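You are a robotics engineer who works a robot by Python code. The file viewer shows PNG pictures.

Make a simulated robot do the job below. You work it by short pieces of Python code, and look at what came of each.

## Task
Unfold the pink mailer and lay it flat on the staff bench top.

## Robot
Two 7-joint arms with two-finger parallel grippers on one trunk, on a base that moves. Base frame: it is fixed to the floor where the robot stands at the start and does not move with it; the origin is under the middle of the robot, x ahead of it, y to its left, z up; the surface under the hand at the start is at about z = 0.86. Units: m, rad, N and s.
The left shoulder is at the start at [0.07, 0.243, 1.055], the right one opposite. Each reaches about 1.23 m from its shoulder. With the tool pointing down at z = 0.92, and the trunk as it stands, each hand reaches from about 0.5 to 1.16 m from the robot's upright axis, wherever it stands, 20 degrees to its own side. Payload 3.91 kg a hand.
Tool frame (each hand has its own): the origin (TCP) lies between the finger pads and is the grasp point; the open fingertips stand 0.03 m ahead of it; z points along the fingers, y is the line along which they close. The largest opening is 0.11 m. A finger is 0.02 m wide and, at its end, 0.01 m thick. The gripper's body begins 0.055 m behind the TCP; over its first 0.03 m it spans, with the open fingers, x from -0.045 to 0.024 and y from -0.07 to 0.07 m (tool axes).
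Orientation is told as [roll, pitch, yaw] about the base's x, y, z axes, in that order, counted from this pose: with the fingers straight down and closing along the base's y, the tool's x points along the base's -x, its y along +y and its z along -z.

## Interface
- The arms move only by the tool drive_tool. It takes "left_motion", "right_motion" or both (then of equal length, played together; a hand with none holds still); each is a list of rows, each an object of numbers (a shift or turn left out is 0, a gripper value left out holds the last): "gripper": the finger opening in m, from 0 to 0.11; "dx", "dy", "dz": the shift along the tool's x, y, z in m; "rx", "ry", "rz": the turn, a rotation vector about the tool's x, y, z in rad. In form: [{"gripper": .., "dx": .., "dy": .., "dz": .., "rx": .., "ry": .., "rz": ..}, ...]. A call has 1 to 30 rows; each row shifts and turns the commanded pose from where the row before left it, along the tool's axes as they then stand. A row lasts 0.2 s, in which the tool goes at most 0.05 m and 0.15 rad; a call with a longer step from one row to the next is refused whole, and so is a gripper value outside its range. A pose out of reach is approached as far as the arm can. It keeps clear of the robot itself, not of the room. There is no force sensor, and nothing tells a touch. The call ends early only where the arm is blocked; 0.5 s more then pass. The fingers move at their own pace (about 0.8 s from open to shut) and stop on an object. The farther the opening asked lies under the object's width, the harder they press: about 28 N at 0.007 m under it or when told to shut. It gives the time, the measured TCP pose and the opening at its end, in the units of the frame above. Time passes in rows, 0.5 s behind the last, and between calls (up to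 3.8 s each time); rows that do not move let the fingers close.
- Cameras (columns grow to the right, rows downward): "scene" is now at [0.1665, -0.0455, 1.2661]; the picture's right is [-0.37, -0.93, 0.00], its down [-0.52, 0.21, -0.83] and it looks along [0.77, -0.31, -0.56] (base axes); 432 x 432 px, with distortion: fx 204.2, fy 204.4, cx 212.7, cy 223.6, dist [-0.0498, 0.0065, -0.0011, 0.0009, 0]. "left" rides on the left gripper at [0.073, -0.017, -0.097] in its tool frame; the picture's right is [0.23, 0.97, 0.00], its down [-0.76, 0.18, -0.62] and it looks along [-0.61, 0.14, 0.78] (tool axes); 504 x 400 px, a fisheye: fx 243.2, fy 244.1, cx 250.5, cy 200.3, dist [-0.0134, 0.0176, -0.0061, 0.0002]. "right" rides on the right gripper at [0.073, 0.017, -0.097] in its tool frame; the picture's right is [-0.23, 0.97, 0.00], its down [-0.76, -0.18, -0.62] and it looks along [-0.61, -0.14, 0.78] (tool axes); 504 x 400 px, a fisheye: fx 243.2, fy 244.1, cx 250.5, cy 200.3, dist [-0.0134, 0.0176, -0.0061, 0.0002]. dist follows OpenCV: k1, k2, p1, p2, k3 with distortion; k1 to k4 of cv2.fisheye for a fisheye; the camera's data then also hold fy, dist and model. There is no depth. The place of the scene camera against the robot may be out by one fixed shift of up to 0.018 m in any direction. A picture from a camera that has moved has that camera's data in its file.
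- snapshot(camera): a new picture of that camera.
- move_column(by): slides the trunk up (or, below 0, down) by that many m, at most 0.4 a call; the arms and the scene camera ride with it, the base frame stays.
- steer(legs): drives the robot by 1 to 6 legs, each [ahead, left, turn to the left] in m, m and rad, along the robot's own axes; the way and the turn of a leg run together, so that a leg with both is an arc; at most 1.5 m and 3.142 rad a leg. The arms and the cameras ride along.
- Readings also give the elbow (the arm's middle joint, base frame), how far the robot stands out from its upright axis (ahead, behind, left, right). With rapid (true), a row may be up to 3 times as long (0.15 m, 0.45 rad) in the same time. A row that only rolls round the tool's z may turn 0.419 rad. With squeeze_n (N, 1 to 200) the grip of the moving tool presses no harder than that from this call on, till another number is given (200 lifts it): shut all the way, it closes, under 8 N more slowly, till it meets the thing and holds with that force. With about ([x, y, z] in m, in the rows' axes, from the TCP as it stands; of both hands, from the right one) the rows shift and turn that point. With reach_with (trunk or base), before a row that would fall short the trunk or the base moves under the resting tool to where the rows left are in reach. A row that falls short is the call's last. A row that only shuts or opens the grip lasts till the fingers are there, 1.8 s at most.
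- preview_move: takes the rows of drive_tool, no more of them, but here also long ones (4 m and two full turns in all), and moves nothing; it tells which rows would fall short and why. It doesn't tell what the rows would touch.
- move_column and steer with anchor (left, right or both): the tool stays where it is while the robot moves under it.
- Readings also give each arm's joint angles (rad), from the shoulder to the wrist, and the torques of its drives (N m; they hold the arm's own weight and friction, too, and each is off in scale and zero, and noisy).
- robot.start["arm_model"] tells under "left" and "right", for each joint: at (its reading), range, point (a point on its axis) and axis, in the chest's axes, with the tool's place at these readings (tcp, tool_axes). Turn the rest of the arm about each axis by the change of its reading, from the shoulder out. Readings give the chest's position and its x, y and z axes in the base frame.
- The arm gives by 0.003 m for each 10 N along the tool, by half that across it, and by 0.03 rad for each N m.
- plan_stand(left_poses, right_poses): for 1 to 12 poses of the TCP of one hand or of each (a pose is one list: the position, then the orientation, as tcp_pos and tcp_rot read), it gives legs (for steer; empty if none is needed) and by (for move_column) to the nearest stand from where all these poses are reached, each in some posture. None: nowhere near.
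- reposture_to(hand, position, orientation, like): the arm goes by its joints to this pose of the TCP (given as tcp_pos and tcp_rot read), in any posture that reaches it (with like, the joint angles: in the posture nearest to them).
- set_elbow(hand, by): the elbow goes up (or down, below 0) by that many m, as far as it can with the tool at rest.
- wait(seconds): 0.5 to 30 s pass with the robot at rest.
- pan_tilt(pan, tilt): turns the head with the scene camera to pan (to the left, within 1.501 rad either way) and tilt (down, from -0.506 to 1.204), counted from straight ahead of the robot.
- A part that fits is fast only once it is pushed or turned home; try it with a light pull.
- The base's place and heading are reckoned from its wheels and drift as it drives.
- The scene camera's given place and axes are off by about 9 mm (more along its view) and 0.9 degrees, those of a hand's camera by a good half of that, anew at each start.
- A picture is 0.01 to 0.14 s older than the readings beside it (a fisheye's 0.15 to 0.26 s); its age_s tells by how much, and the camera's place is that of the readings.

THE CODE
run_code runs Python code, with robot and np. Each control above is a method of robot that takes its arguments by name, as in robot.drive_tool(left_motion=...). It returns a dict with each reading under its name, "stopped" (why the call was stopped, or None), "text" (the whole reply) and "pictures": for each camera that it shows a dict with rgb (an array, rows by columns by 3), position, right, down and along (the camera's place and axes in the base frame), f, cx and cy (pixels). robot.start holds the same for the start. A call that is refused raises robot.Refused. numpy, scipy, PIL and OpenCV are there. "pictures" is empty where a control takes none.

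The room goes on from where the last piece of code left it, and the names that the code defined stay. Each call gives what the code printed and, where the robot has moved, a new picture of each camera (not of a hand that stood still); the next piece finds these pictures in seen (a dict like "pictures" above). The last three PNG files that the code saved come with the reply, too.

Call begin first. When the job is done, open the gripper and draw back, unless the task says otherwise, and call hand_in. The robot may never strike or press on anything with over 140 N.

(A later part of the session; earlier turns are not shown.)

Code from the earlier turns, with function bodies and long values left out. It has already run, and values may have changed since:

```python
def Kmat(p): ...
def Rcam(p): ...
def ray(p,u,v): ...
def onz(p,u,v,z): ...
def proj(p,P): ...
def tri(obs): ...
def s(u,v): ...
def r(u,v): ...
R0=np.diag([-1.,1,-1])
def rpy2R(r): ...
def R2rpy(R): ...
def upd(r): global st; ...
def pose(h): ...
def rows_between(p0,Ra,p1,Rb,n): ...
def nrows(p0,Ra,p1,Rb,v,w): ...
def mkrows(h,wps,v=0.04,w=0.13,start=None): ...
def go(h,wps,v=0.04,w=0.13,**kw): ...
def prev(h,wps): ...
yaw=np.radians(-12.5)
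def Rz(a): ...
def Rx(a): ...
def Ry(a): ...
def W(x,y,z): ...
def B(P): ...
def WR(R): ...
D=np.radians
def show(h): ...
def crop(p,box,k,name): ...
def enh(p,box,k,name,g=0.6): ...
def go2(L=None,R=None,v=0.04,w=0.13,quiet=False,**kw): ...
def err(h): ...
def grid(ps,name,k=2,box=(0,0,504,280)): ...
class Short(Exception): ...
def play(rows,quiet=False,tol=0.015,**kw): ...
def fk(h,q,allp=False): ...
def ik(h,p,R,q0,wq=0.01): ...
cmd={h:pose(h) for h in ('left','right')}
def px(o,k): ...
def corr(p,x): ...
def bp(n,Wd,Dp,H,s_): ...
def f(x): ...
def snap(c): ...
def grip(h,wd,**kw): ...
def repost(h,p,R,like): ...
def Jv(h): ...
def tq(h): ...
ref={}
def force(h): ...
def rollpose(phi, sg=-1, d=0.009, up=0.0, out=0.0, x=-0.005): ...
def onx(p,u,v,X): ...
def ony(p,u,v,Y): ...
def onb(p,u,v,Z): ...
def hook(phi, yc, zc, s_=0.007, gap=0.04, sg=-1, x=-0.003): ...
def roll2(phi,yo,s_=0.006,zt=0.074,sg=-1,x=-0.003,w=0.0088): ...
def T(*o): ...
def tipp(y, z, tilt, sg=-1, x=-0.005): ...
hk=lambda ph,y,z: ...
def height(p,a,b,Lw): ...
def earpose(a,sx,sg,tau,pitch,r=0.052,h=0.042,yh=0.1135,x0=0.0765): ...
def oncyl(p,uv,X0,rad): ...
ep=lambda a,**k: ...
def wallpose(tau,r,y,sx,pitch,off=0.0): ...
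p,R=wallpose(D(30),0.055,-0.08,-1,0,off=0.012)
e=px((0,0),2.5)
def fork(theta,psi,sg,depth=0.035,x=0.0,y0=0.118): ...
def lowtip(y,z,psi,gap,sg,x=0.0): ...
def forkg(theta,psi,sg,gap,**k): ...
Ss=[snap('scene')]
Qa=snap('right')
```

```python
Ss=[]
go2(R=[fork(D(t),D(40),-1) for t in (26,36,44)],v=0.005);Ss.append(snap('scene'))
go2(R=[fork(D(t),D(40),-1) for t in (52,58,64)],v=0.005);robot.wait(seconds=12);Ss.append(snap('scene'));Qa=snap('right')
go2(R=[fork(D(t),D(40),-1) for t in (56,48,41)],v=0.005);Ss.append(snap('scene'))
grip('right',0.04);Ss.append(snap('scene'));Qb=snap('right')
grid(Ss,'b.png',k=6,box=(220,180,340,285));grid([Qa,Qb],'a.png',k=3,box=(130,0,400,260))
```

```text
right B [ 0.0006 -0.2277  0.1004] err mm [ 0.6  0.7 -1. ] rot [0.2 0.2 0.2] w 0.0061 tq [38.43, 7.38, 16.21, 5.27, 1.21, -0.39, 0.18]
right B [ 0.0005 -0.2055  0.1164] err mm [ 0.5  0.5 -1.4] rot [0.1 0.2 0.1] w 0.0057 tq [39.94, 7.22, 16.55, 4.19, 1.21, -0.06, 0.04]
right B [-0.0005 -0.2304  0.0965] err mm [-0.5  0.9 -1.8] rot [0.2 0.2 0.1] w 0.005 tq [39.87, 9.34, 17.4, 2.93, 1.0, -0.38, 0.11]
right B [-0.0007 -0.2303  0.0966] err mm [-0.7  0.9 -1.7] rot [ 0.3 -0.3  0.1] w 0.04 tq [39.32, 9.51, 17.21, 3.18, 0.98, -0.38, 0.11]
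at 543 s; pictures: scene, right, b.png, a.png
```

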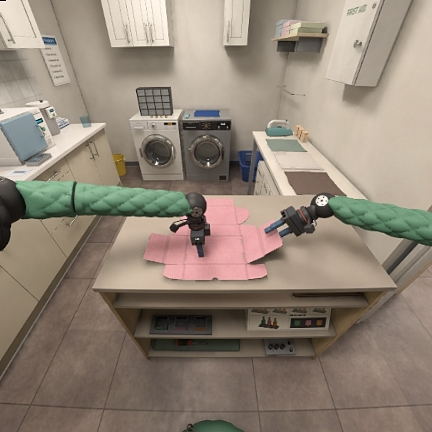

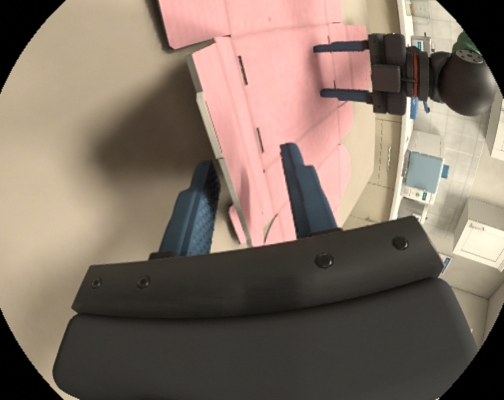

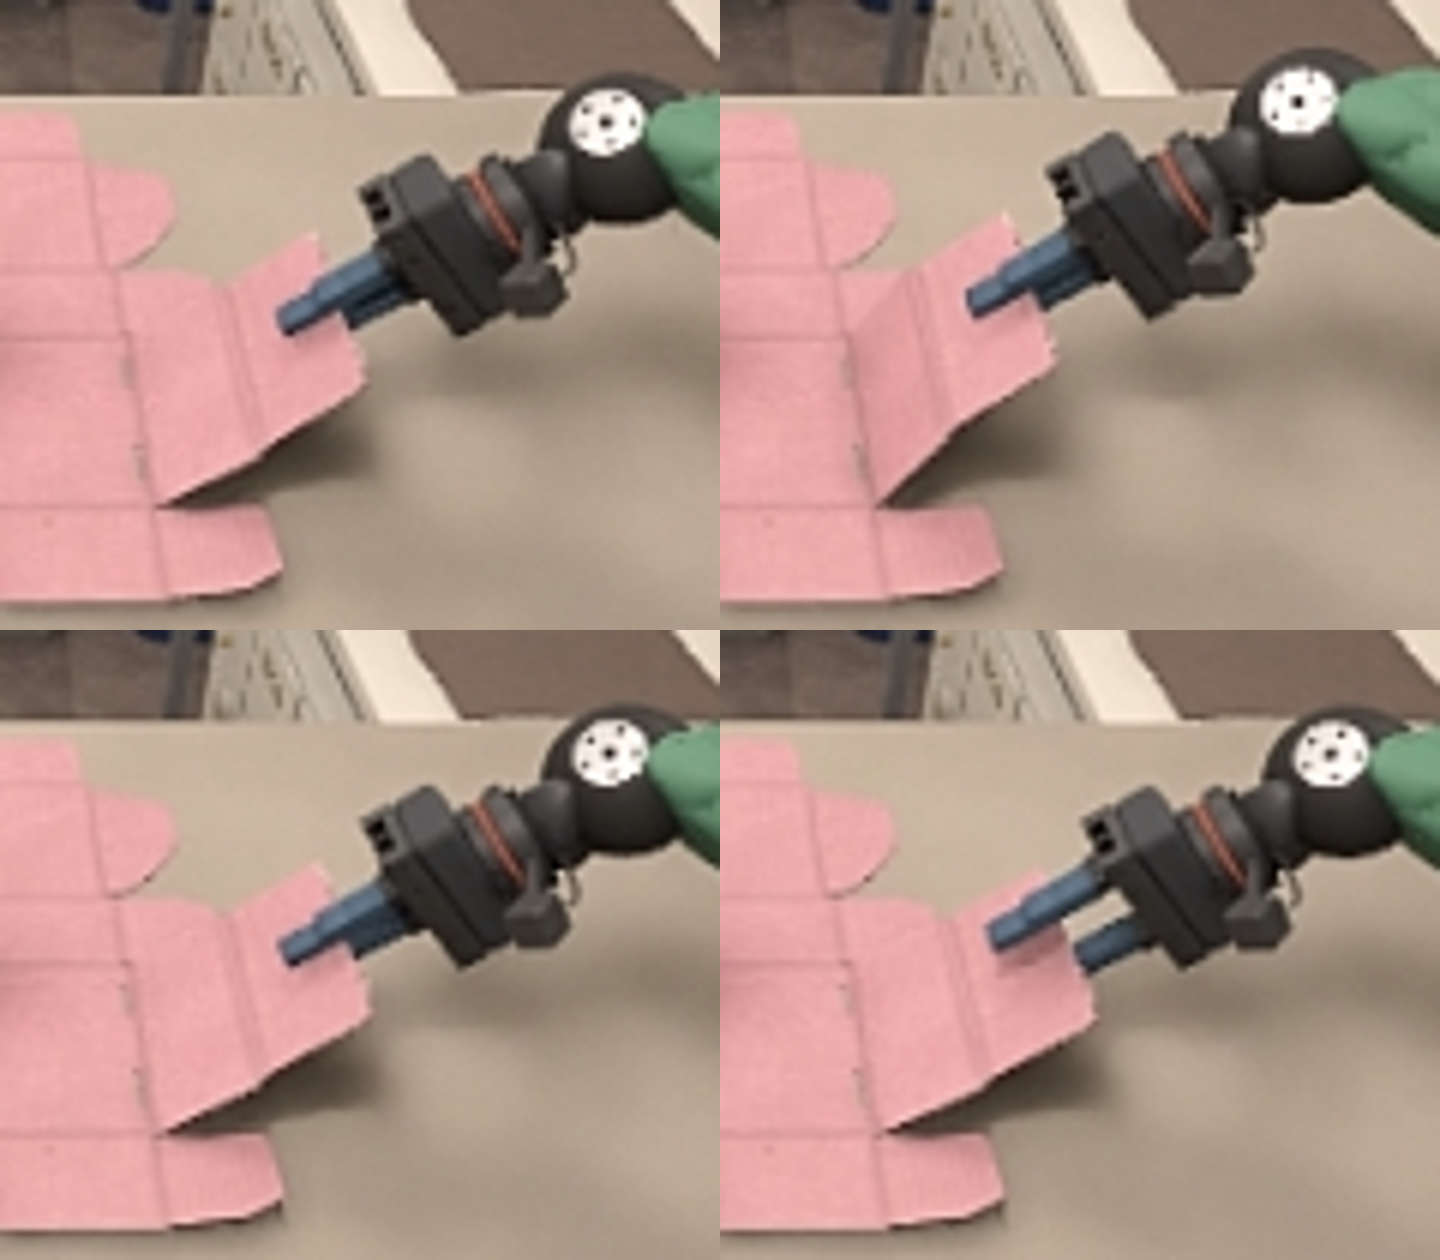

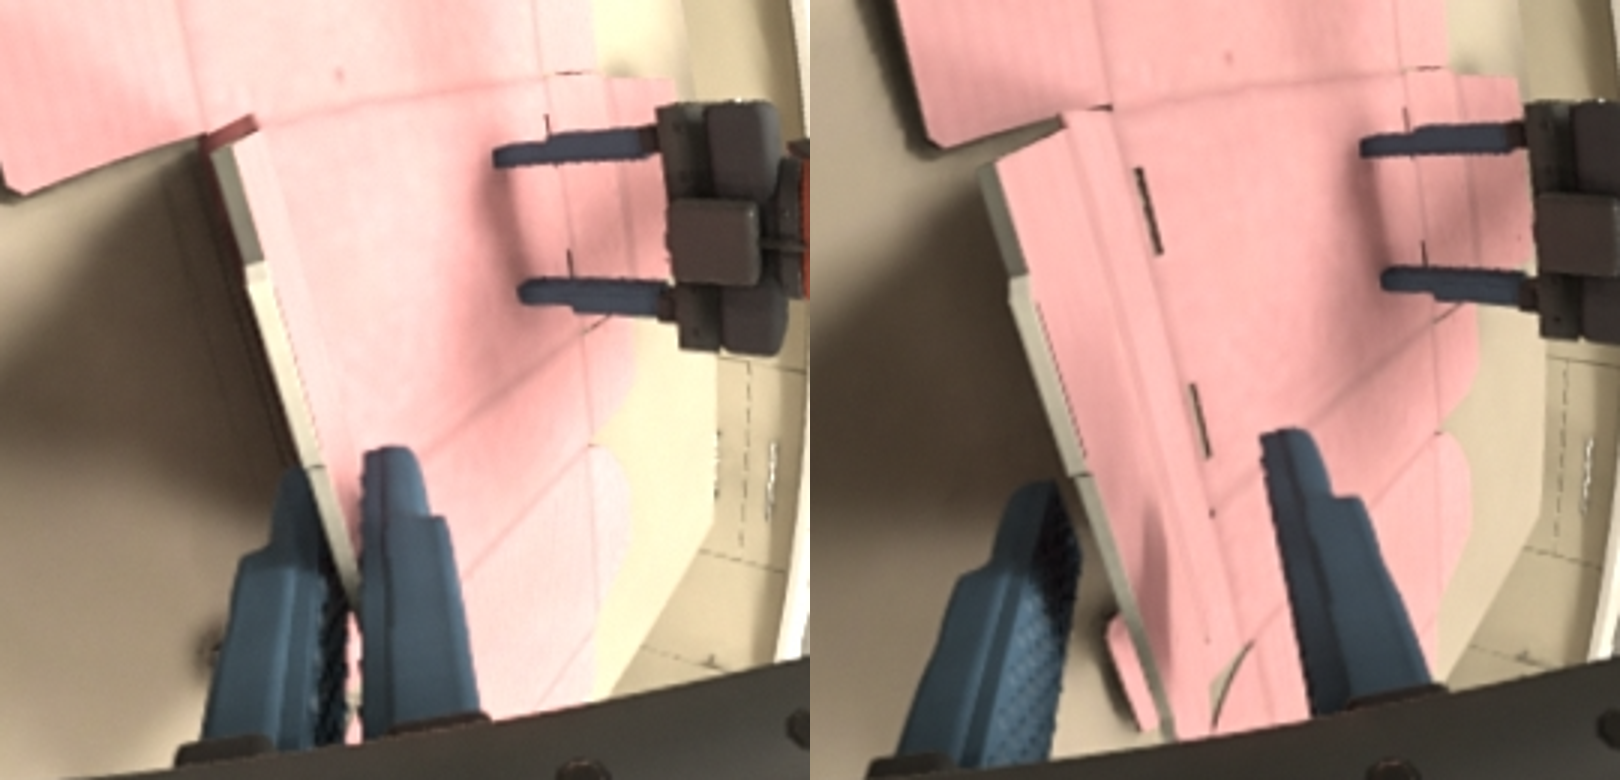

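```python
def laydown(h,sg):
    p,R=cmd[h];k={'left':'L','right':'R'}[h]
    go2(**{k:[(p-0.05*R[:,2],R)]},v=0.012)
    go2(**{k:[(W(0,sg*0.26,0.19),None),tipp(0.16,0.11,0,sg=sg,x=0)+(0.03,)]})
    S0=snap('scene')
    go2(**{k:[tipp(0.155,0.055,D(-10),sg=sg,x=0)]},v=0.015)
    go2(**{k:[tipp(0.17,0.028,D(-8),sg=sg,x=0),tipp(0.18,0.008,0,sg=sg,x=0)]},v=0.006)
    go2(**{k:[tipp(0.18,-0.002,0,sg=sg,x=0)]},v=0.003);robot.wait(seconds=12)
    S1=snap('scene')
    go2(**{k:[tipp(0.18,0.02,0,sg=sg,x=0)]},v=0.006)
    go2(**{k:[tipp(0.2,0.07,0,sg=sg,x=0)]},v=0.02);robot.wait(seconds=1)
    return S0,S1,snap('scene'),snap(h)
S0,S1,S2,Qa=laydown('right',-1)
grid([S0,S1,S2],'b.png',k=6,box=(210,180,330,285));crop(Qa,(60,0,460,260),3,'a.png')
```

```text
right B [-0.0001 -0.2694  0.1299] err mm [-0.1  0.1 -0.6] rot [ 0.3 -0.3  0.1] w 0.04 tq [38.48, 9.83, 17.22, 2.31, 1.12, -0.48, 0.16]
right B [-0.0006 -0.1591  0.1383] err mm [-0.6  0.9 -1.7] rot [ 0.1 -0.2  0. ] w 0.0302 tq [45.98, 2.79, 17.04, 1.19, 0.42, -0.62, 0.17]
right B [-0.0003 -0.1475  0.0833] err mm [-0.3  2.3 -1.2] rot [ 0.3 -0.2 -0.1] w 0.0302 tq [48.96, 3.25, 16.32, 1.72, 0.29, -0.83, 0.21]
right B [-0.0003 -0.178   0.0361] err mm [-0.3  2.  -1.9] rot [-0.1  0.1  0.1] w 0.0302 tq [45.69, 4.74, 16.24, 2.21, 0.3, -0.62, 0.17]
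right B [ 0.0005 -0.1781  0.0331] err mm [0.5 1.9 5.1] rot [ 0.  -0.   0.1] w 0.0301 tq [36.28, 2.46, 9.88, 1.33, 0.34, -0.14, 0.05]
right B [-0.0003 -0.1777  0.0498] err mm [-0.3  2.3 -0.2] rot [-0.   0.1  0.1] w 0.03 tq [46.52, 3.99, 16.77, 2.35, 0.47, -0.78, 0.03]
right B [-0.0008 -0.1982  0.0976] err mm [-0.8  1.8 -2.4] rot [-0.   0.1  0.1] w 0.03 tq [45.3, 2.5, 16.61, 1.26, 0.4, -0.76, 0.08]
at 568 s; pictures: scene, right, b.png, a.png
```

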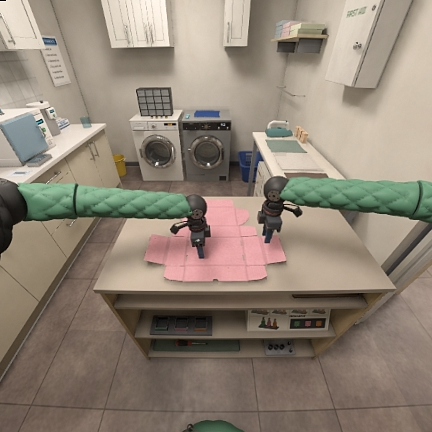

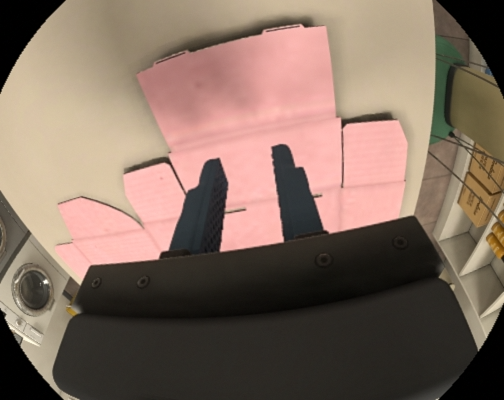

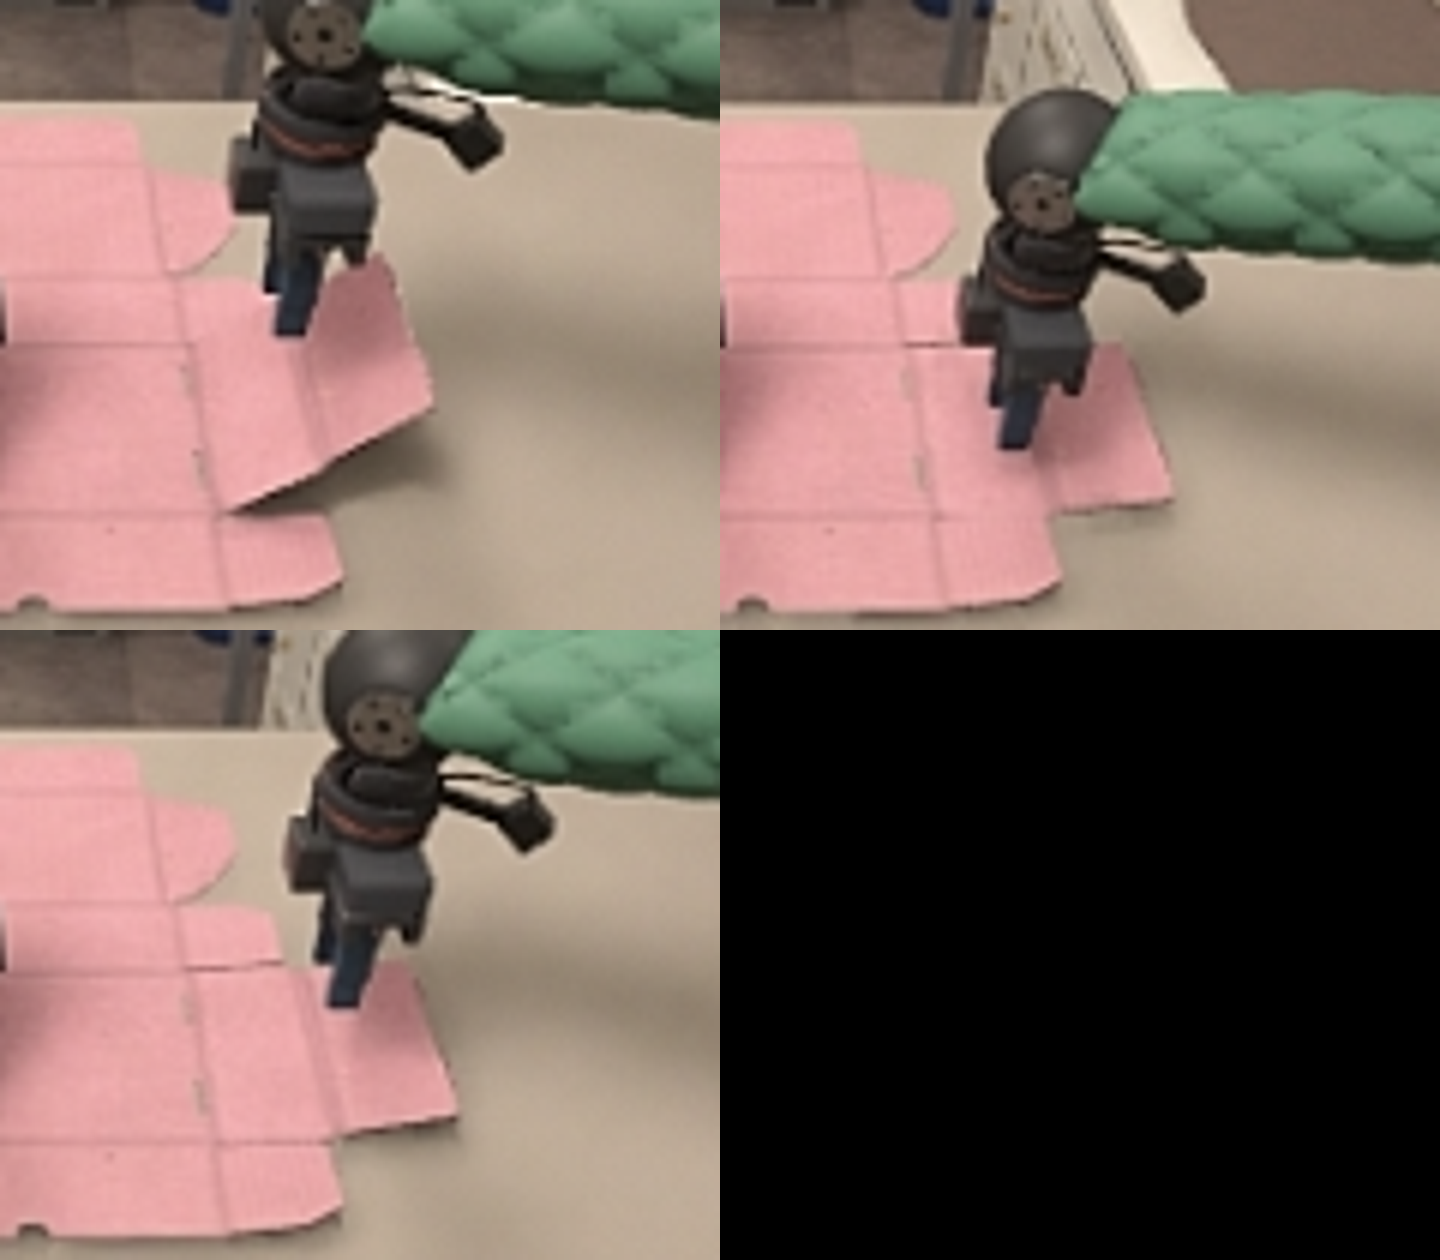

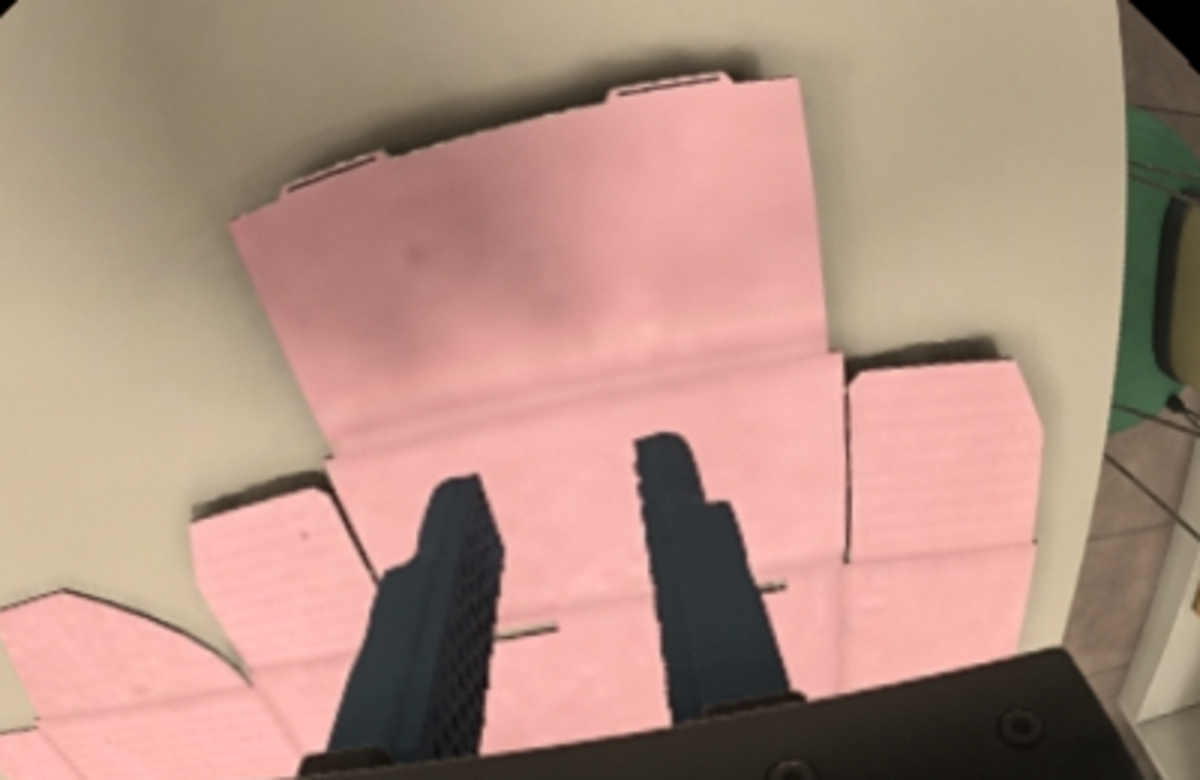

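```python
e=px((60,0),3)
print('edge',height(Qa,e(798,76),e(231,222),0.141));print('spine',height(Qa,e(843,353),e(326,459),0.154))
go2(R=[(W(0.0,-0.27,0.075),WR(Rx(D(35))@Rz(D(90))@R0),0.11)]);robot.wait(seconds=0.5);Qb=snap('right')
crop(Qb,(60,40,460,260),3,'a.png')
```

```text
edge (np.float64(0.015541259905903283), array([-0.0731, -0.2699,  0.0155]), array([ 0.0679, -0.2699,  0.0155]))
spine (np.float64(0.003929616220093151), array([-0.0795, -0.1923,  0.0039]), array([ 0.0745, -0.1932,  0.0039]))
right B [-0.0004 -0.2692  0.0725] err mm [-0.4  0.8 -2.5] rot [ 0.2 -0.1  0.2] w 0.1102 tq [39.45, 10.26, 16.95, 3.42, 0.81, -0.44, 0.09]
at 570 s; pictures: scene, right, a.png
```

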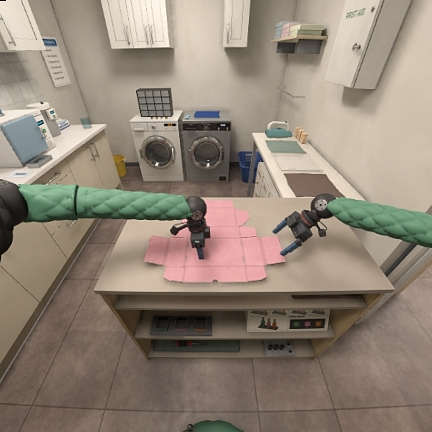

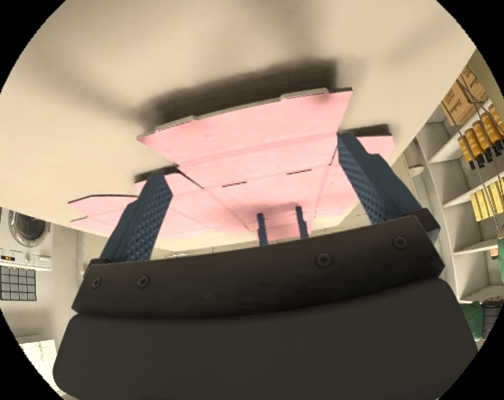

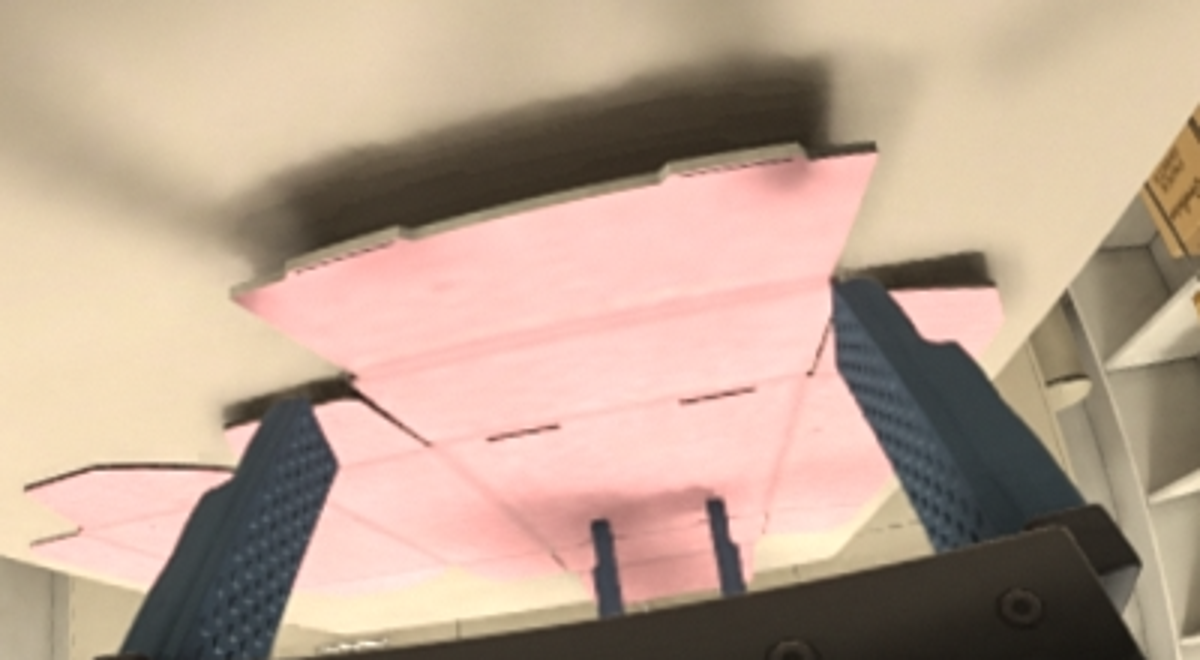

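```python
e1=px((60,0),3);e2=px((60,40),3)
for n,a_,b_ in [('edge F',(798,77),(877,152)),('edge B',(231,222),(233,298)),('ear F',(1016,361),(998,288)),('ear B',(192,522),(224,430)),('hinge F',(847,563),(809,376)),('dust',(64,596),(97,471))]:
    print(n,T((Qa,*e1(*a_)),(Qb,*e2(*b_))))
```

```text
edge F (array([-0.0721, -0.2696,  0.0184]), [0.0001, 0.0001])
edge B (array([ 0.0669, -0.27  ,  0.0186]), [0.0004, 0.0004])
ear F (array([-0.1328, -0.1863,  0.0112]), [0.0, 0.0])
ear B (array([ 0.1304, -0.1869,  0.0071]), [0.001, 0.001])
hinge F (array([-0.0781, -0.1171,  0.0029]), [0.0007, 0.0007])
dust (array([ 0.2169, -0.1702,  0.0008]), [0.0008, 0.0008])
at 570 s; pictures: none, as the robot has not moved
```

```python
go2(R=[tipp(0.2,0.1,0,x=-0.005)+(0.06,),tipp(0.075,0.06,D(8),x=-0.005),tipp(0.07,0.012,D(8),x=-0.005)],v=0.03)
ref['right']=tq('right')
go2(R=[tipp(0.07,0.0,D(8),x=-0.005)],v=0.004);print(force('right'))
go2(L=[tipp(0.055,0.02,D(5),sg=1,x=-0.005)],v=0.006)
go2(L=[tipp(0.1,0.1,D(5),sg=1,x=-0.005),(W(0,0.3,0.15),WR(R0),0.05),lowtip(0.325,0.06,D(40),0.05,1)])
go2(L=[lowtip(0.305,0.013,D(40),0.05,1)],v=0.012)
crop(snap('scene'),(80,190,200,285),8,'b.png')
```

```text
right B [-0.0045 -0.0737  0.0395] err mm [ 0.5  0.5 -2.2] rot [ 0.2  0.2 -0. ] w 0.0597 tq [48.0, 3.52, 16.66, 3.25, 0.38, -0.5, 0.14]
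right B [-0.0048 -0.0738  0.0342] err mm [0.2 0.4 4.5] rot [ 0.1  0.1 -0. ] w 0.0598 tq [39.24, 3.01, 10.09, 1.01, -0.02, -0.29, 0.13]
[  2.7   1.9 -14.9]
left B [-0.0036  0.0554  0.0506] err mm [ 1.4 -2.2  0.7] rot [-0.  -0.2  0.2] w 0.0605 tq [46.59, 8.0, 14.67, 6.13, -0.82, 0.3, -0.32]
left B [-0.0012  0.3314  0.0972] err mm [-1.2 -0.5 -1.2] rot [-0.1 -0.1  0.1] w 0.0501 tq [34.08, 16.47, 14.9, 6.75, -0.11, 0.38, -0.3]
left B [0.0004 0.3104 0.052 ] err mm [ 0.4 -1.6  0.6] rot [-0.1 -0.1  0.1] w 0.0501 tq [34.79, 17.05, 14.21, 7.51, -0.08, 0.52, -0.31]
at 583 s; pictures: scene, right, left, b.png
```

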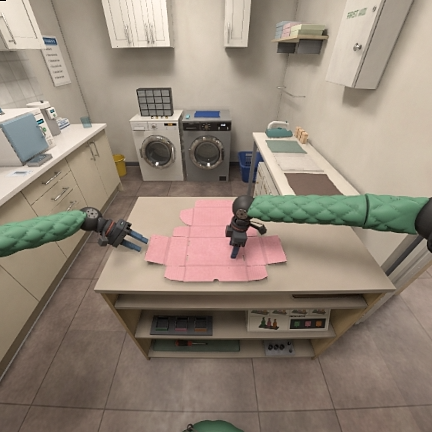

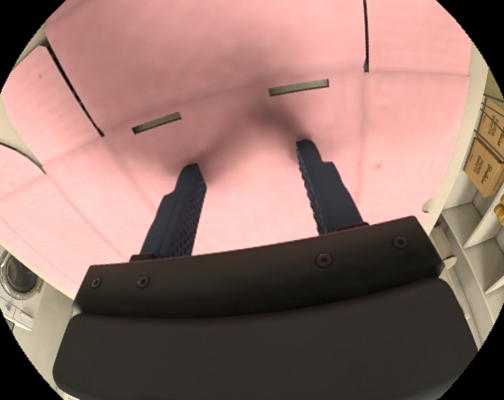

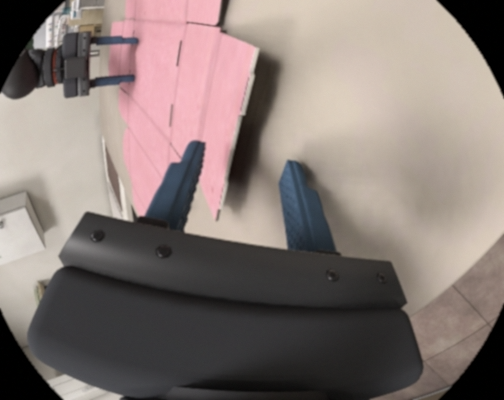

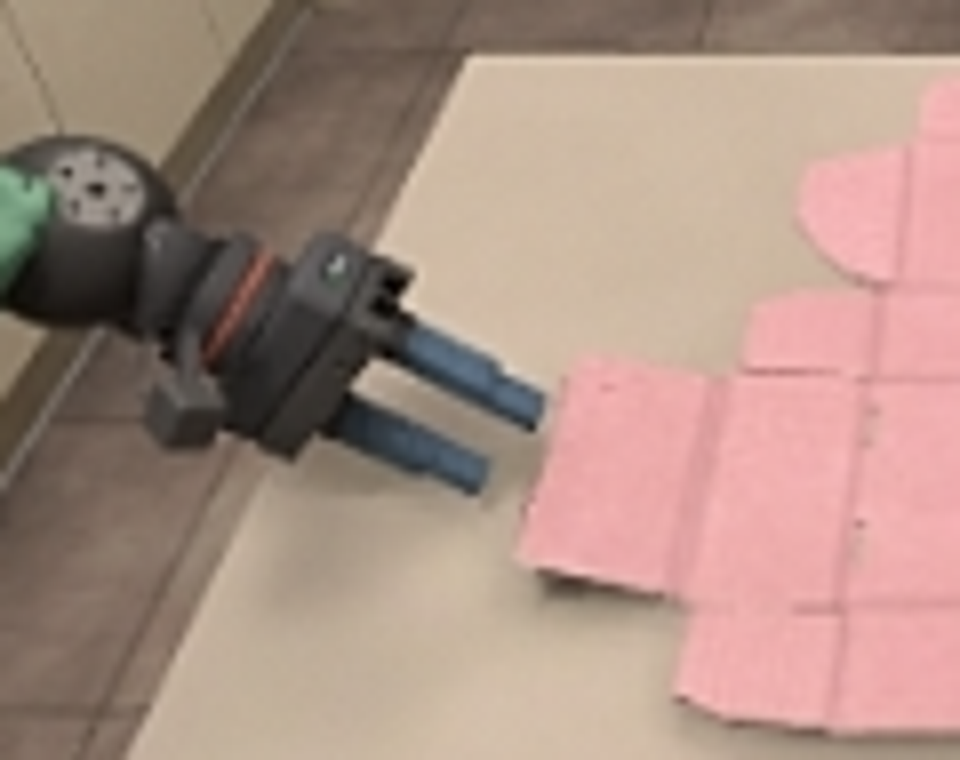

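```python
def pickfork(h,sg,z0,th0):
    k={'left':'L','right':'R'}[h];Ss=[]
    go2(**{k:[lowtip(0.259,z0,D(40),0.05,sg)]},v=0.008);Ss.append(snap('scene'))
    go2(**{k:[lowtip(0.243,0.026,D(40),0.05,sg),forkg(D(th0),D(40),sg,0.05)]},v=0.005);Ss.append(snap('scene'))
    for g_ in (0.04,0.03,0.02,0.012,0.005):
        go2(**{k:[forkg(D(th0),D(40),sg,g_)]},quiet=True)
    err(h);Ss.append(snap('scene'));return Ss
Ss=pickfork('left',1,0.013,26)
grid(Ss,'b.png',k=6,box=(90,190,210,285))
```

```text
left B [-0.0003  0.2641  0.0497] err mm [-0.3 -1.8 -1.7] rot [-0.1 -0.1  0.1] w 0.0501 tq [35.13, 15.83, 14.26, 7.35, -0.15, 0.56, -0.37]
left B [-0.0002  0.2273  0.0978] err mm [-0.2 -0.6 -0.7] rot [-0.1 -0.1  0.1] w 0.0506 tq [36.17, 13.41, 14.1, 7.16, -0.12, 0.54, -0.26]
left B [-0.0002  0.2422  0.0811] err mm [-0.2 -0.2 -0.2] rot [-0.  0. -0.] w 0.0056 tq [35.47, 14.43, 14.28, 7.98, -0.06, 0.58, -0.36]
at 592 s; pictures: scene, left, b.png
```

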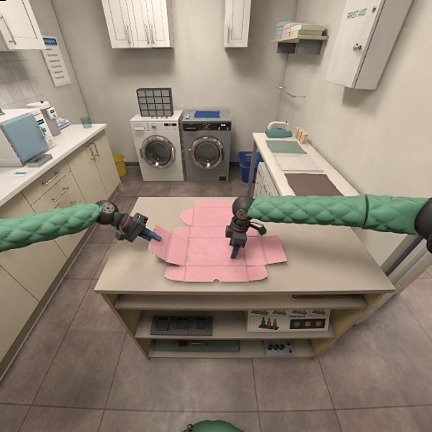

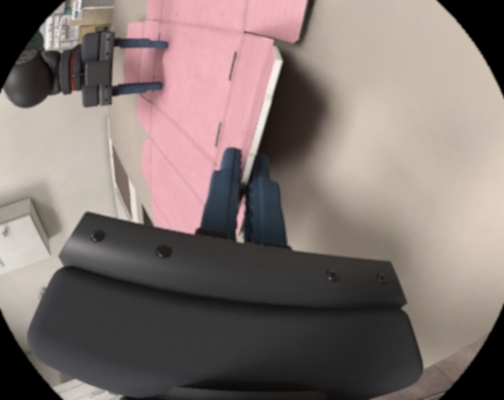

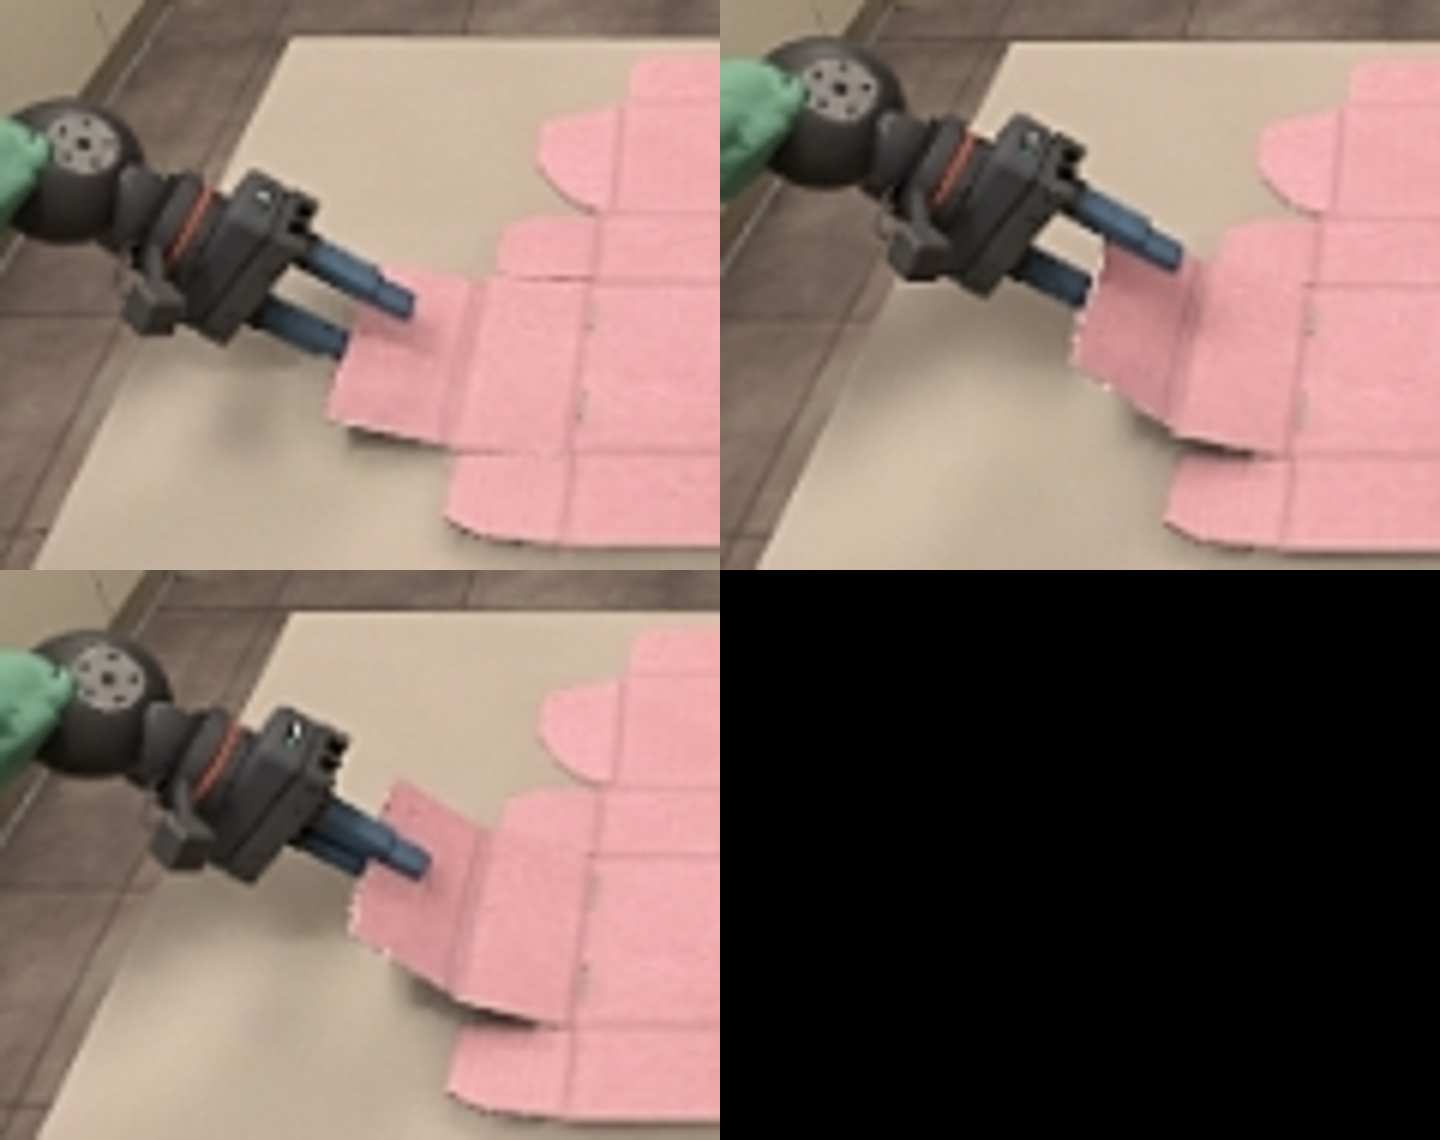

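```python
def overbend(h,sg,th):
    k={'left':'L','right':'R'}[h];Ss=[]
    go2(**{k:[fork(D(t),D(40),sg) for t in (36,44,52,60,67,th)]},v=0.005);robot.wait(seconds=15);Ss.append(snap('scene'))
    go2(**{k:[fork(D(t),D(40),sg) for t in (64,56,48,43)]},v=0.005)
    grip(h,0.04);Ss.append(snap('scene'));return Ss
Ss=overbend('left',1,74)
S0,S1,S2,Qa=laydown('left',1)
grid([Ss[0],S0,S1,S2],'b.png',k=6,box=(100,180,220,285));crop(Qa,(60,0,460,260),3,'a.png')
```

```text
left B [0.0007 0.194  0.1237] err mm [0.7 1.  0.9] rot [ 0.2  0.2 -0.2] w 0.0056 tq [36.4, 11.23, 14.32, 8.29, -0.08, 0.8, -0.19]
left B [0.0005 0.2294 0.1012] err mm [0.5 0.1 0.8] rot [-0.1  0.1  0.1] w 0.0048 tq [35.81, 13.84, 15.21, 7.06, 0.01, 0.78, -0.37]
left B [0.0002 0.2297 0.101 ] err mm [0.2 0.3 0.6] rot [-0.2  0.1  0.1] w 0.0395 tq [36.76, 13.25, 14.61, 7.26, -0.1, 0.62, -0.31]
left B [-0.0003  0.2665  0.1323] err mm [-0.3 -1.2 -0.3] rot [-0.2  0.1  0.1] w 0.0395 tq [34.8, 13.44, 14.67, 6.52, -0.22, 0.45, -0.37]
left B [0.0011 0.159  0.1417] err mm [ 1.1 -1.   1.7] rot [-0.1  0.1  0.4] w 0.0296 tq [42.86, 8.0, 14.42, 4.53, -0.68, 0.17, -0.26]
left B [0.0006 0.1493 0.0841] err mm [ 0.6 -0.5 -0.4] rot [-0.3  0.1  0.4] w 0.0296 tq [45.67, 7.78, 14.35, 5.3, -0.99, 0.07, -0.34]
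left B [0.     0.1786 0.0389] err mm [ 0.  -1.4  0.9] rot [-0.1 -0.   0.1] w 0.0296 tq [42.38, 8.48, 13.94, 6.2, -0.82, 0.14, -0.29]
left B [0.0009 0.1781 0.0327] err mm [ 0.9 -1.9  4.7] rot [-0.1 -0.1  0.1] w 0.0296 tq [35.57, 8.23, 9.74, 3.88, -1.16, 0.62, -0.39]
left B [0.001  0.1789 0.0503] err mm [ 1.  -1.1  0.3] rot [-0.1 -0.   0.1] w 0.0296 tq [42.67, 8.21, 13.96, 5.15, -0.77, 0.08, -0.37]
left B [0.0006 0.1998 0.0996] err mm [ 0.6 -0.2 -0.4] rot [-0.1 -0.   0.1] w 0.0296 tq [42.85, 7.55, 14.13, 4.69, -0.77, 0.09, -0.38]
at 640 s; pictures: scene, left, b.png, a.png
```

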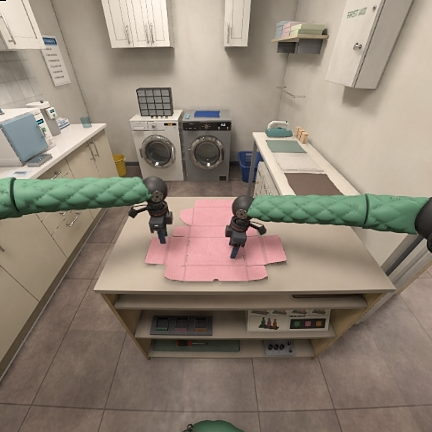

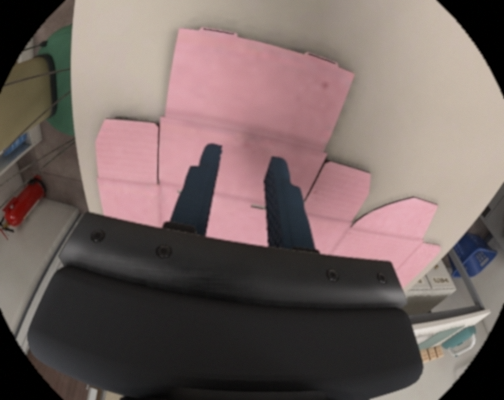

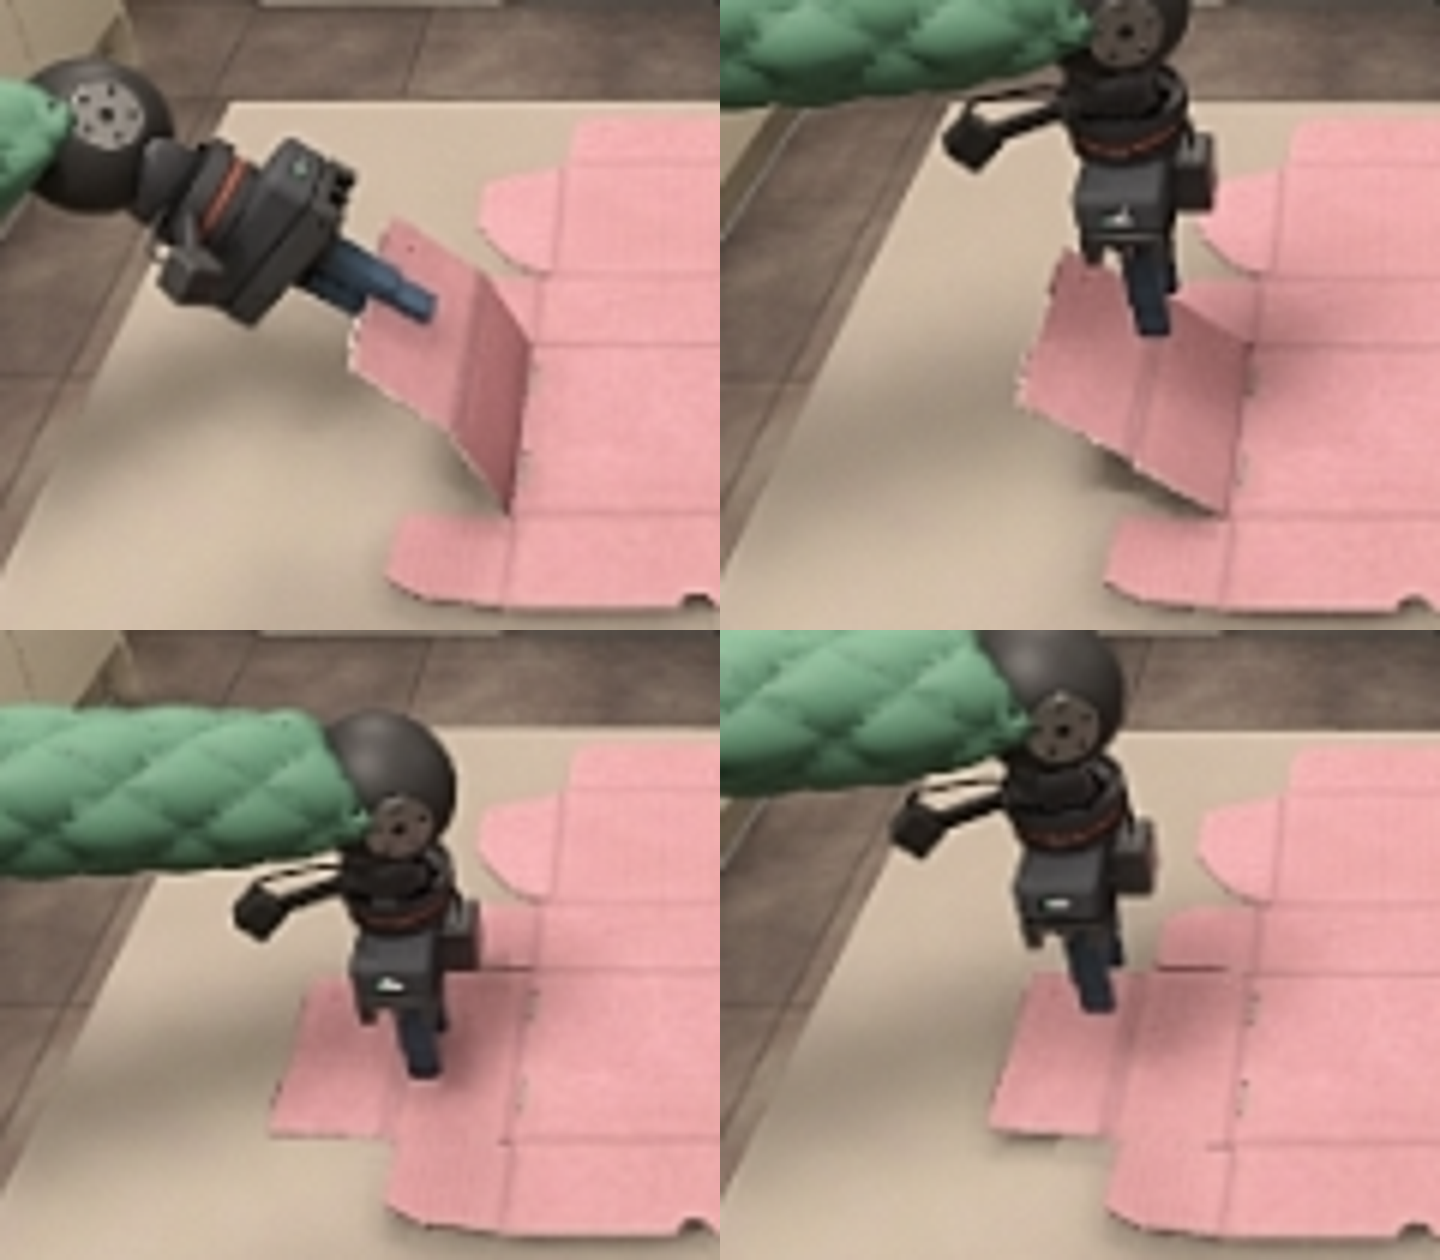

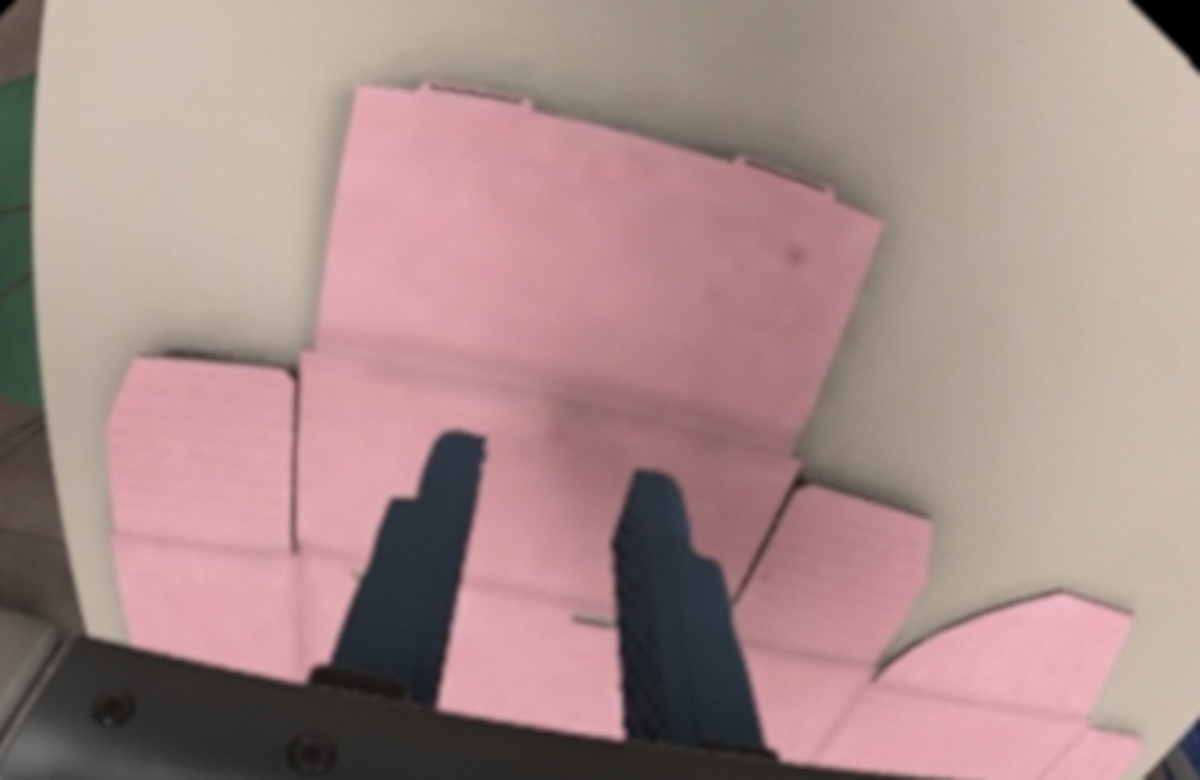

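```python
e=px((60,0),3)
print('edge',height(Qa,e(357,86),e(885,222),0.141));print('spine',height(Qa,e(301,352),e(803,459),0.154))
go2(L=[(W(0.0,0.27,0.075),WR(Rx(D(-35))@Rz(D(-90))@R0),0.11)]);robot.wait(seconds=0.5);Qb=snap('left')
crop(Qb,(44,40,444,260),3,'a.png');QL=(Qa,Qb)
go2(L=[tipp(0.2,0.1,0,x=-0.005,sg=1)+(0.06,),tipp(0.075,0.06,D(8),x=-0.005,sg=1),tipp(0.07,0.012,D(8),x=-0.005,sg=1)],v=0.03)
ref['left']=tq('left')
go2(L=[tipp(0.07,-0.001,D(8),x=-0.005,sg=1)],v=0.004);print(force('left'))
go2(R=[tipp(0.07,0.02,D(8),x=-0.005)],v=0.006)
go2(R=[tipp(0.1,0.1,D(5),x=-0.005),(W(0,-0.3,0.15),WR(R0),0.05),lowtip(0.325,0.06,D(40),0.05,-1)])
go2(R=[lowtip(0.30,0.016,D(40),0.05,-1)],v=0.012)
go2(R=[lowtip(0.285,0.0115,D(40),0.05,-1)],v=0.004)
crop(snap('right'),(130,20,380,250),4,'b.png')
```

```text
edge (np.float64(0.009324703209639174), array([-0.0677,  0.2708,  0.0093]), array([0.0733, 0.2703, 0.0093]))
spine (np.float64(0.006958608392378837), array([-0.075 ,  0.1934,  0.007 ]), array([0.079 , 0.1932, 0.007 ]))
left B [0.0001 0.2692 0.0752] err mm [ 0.1 -0.8  0.2] rot [0.  0.1 0.2] w 0.1099 tq [36.41, 13.33, 14.71, 6.54, -0.4, 0.67, -0.35]
left B [-0.0035  0.0723  0.041 ] err mm [ 1.5 -1.8 -0.7] rot [0.  0.2 0. ] w 0.0602 tq [45.29, 8.8, 14.45, 6.49, -0.88, 0.55, -0.41]
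left B [-0.0044  0.073   0.0339] err mm [ 0.6 -1.2  5.2] rot [ 0.1  0.1 -0.1] w 0.0597 tq [36.93, 6.95, 9.89, 5.44, -1.1, 0.91, -0.38]
[  1.8  -4.  -12.9]
right B [-0.0057 -0.0717  0.0477] err mm [-0.7  2.4 -2. ] rot [-0.1  0.1 -0. ] w 0.0598 tq [47.78, 4.26, 16.69, 2.6, 0.51, -0.55, 0.08]
right B [-0.0007 -0.3306  0.0973] err mm [-0.7  1.3 -1.1] rot [-0.  -0.2  0.2] w 0.0496 tq [36.57, 14.94, 17.02, 2.91, 1.06, -0.59, 0.09]
right B [ 0.0004 -0.3048  0.0526] err mm [ 0.4  2.1 -1.8] rot [ 0.  -0.2  0.3] w 0.0496 tq [36.92, 15.39, 17.13, 3.88, 1.01, -0.43, 0.12]
right B [-0.     -0.2915  0.0468] err mm [-0.   0.4 -3.1] rot [ 0.  -0.2  0.2] w 0.0496 tq [38.2, 15.31, 17.04, 3.62, 1.0, -0.41, 0.13]
at 655 s; pictures: scene, right, left, a.png, b.png
```

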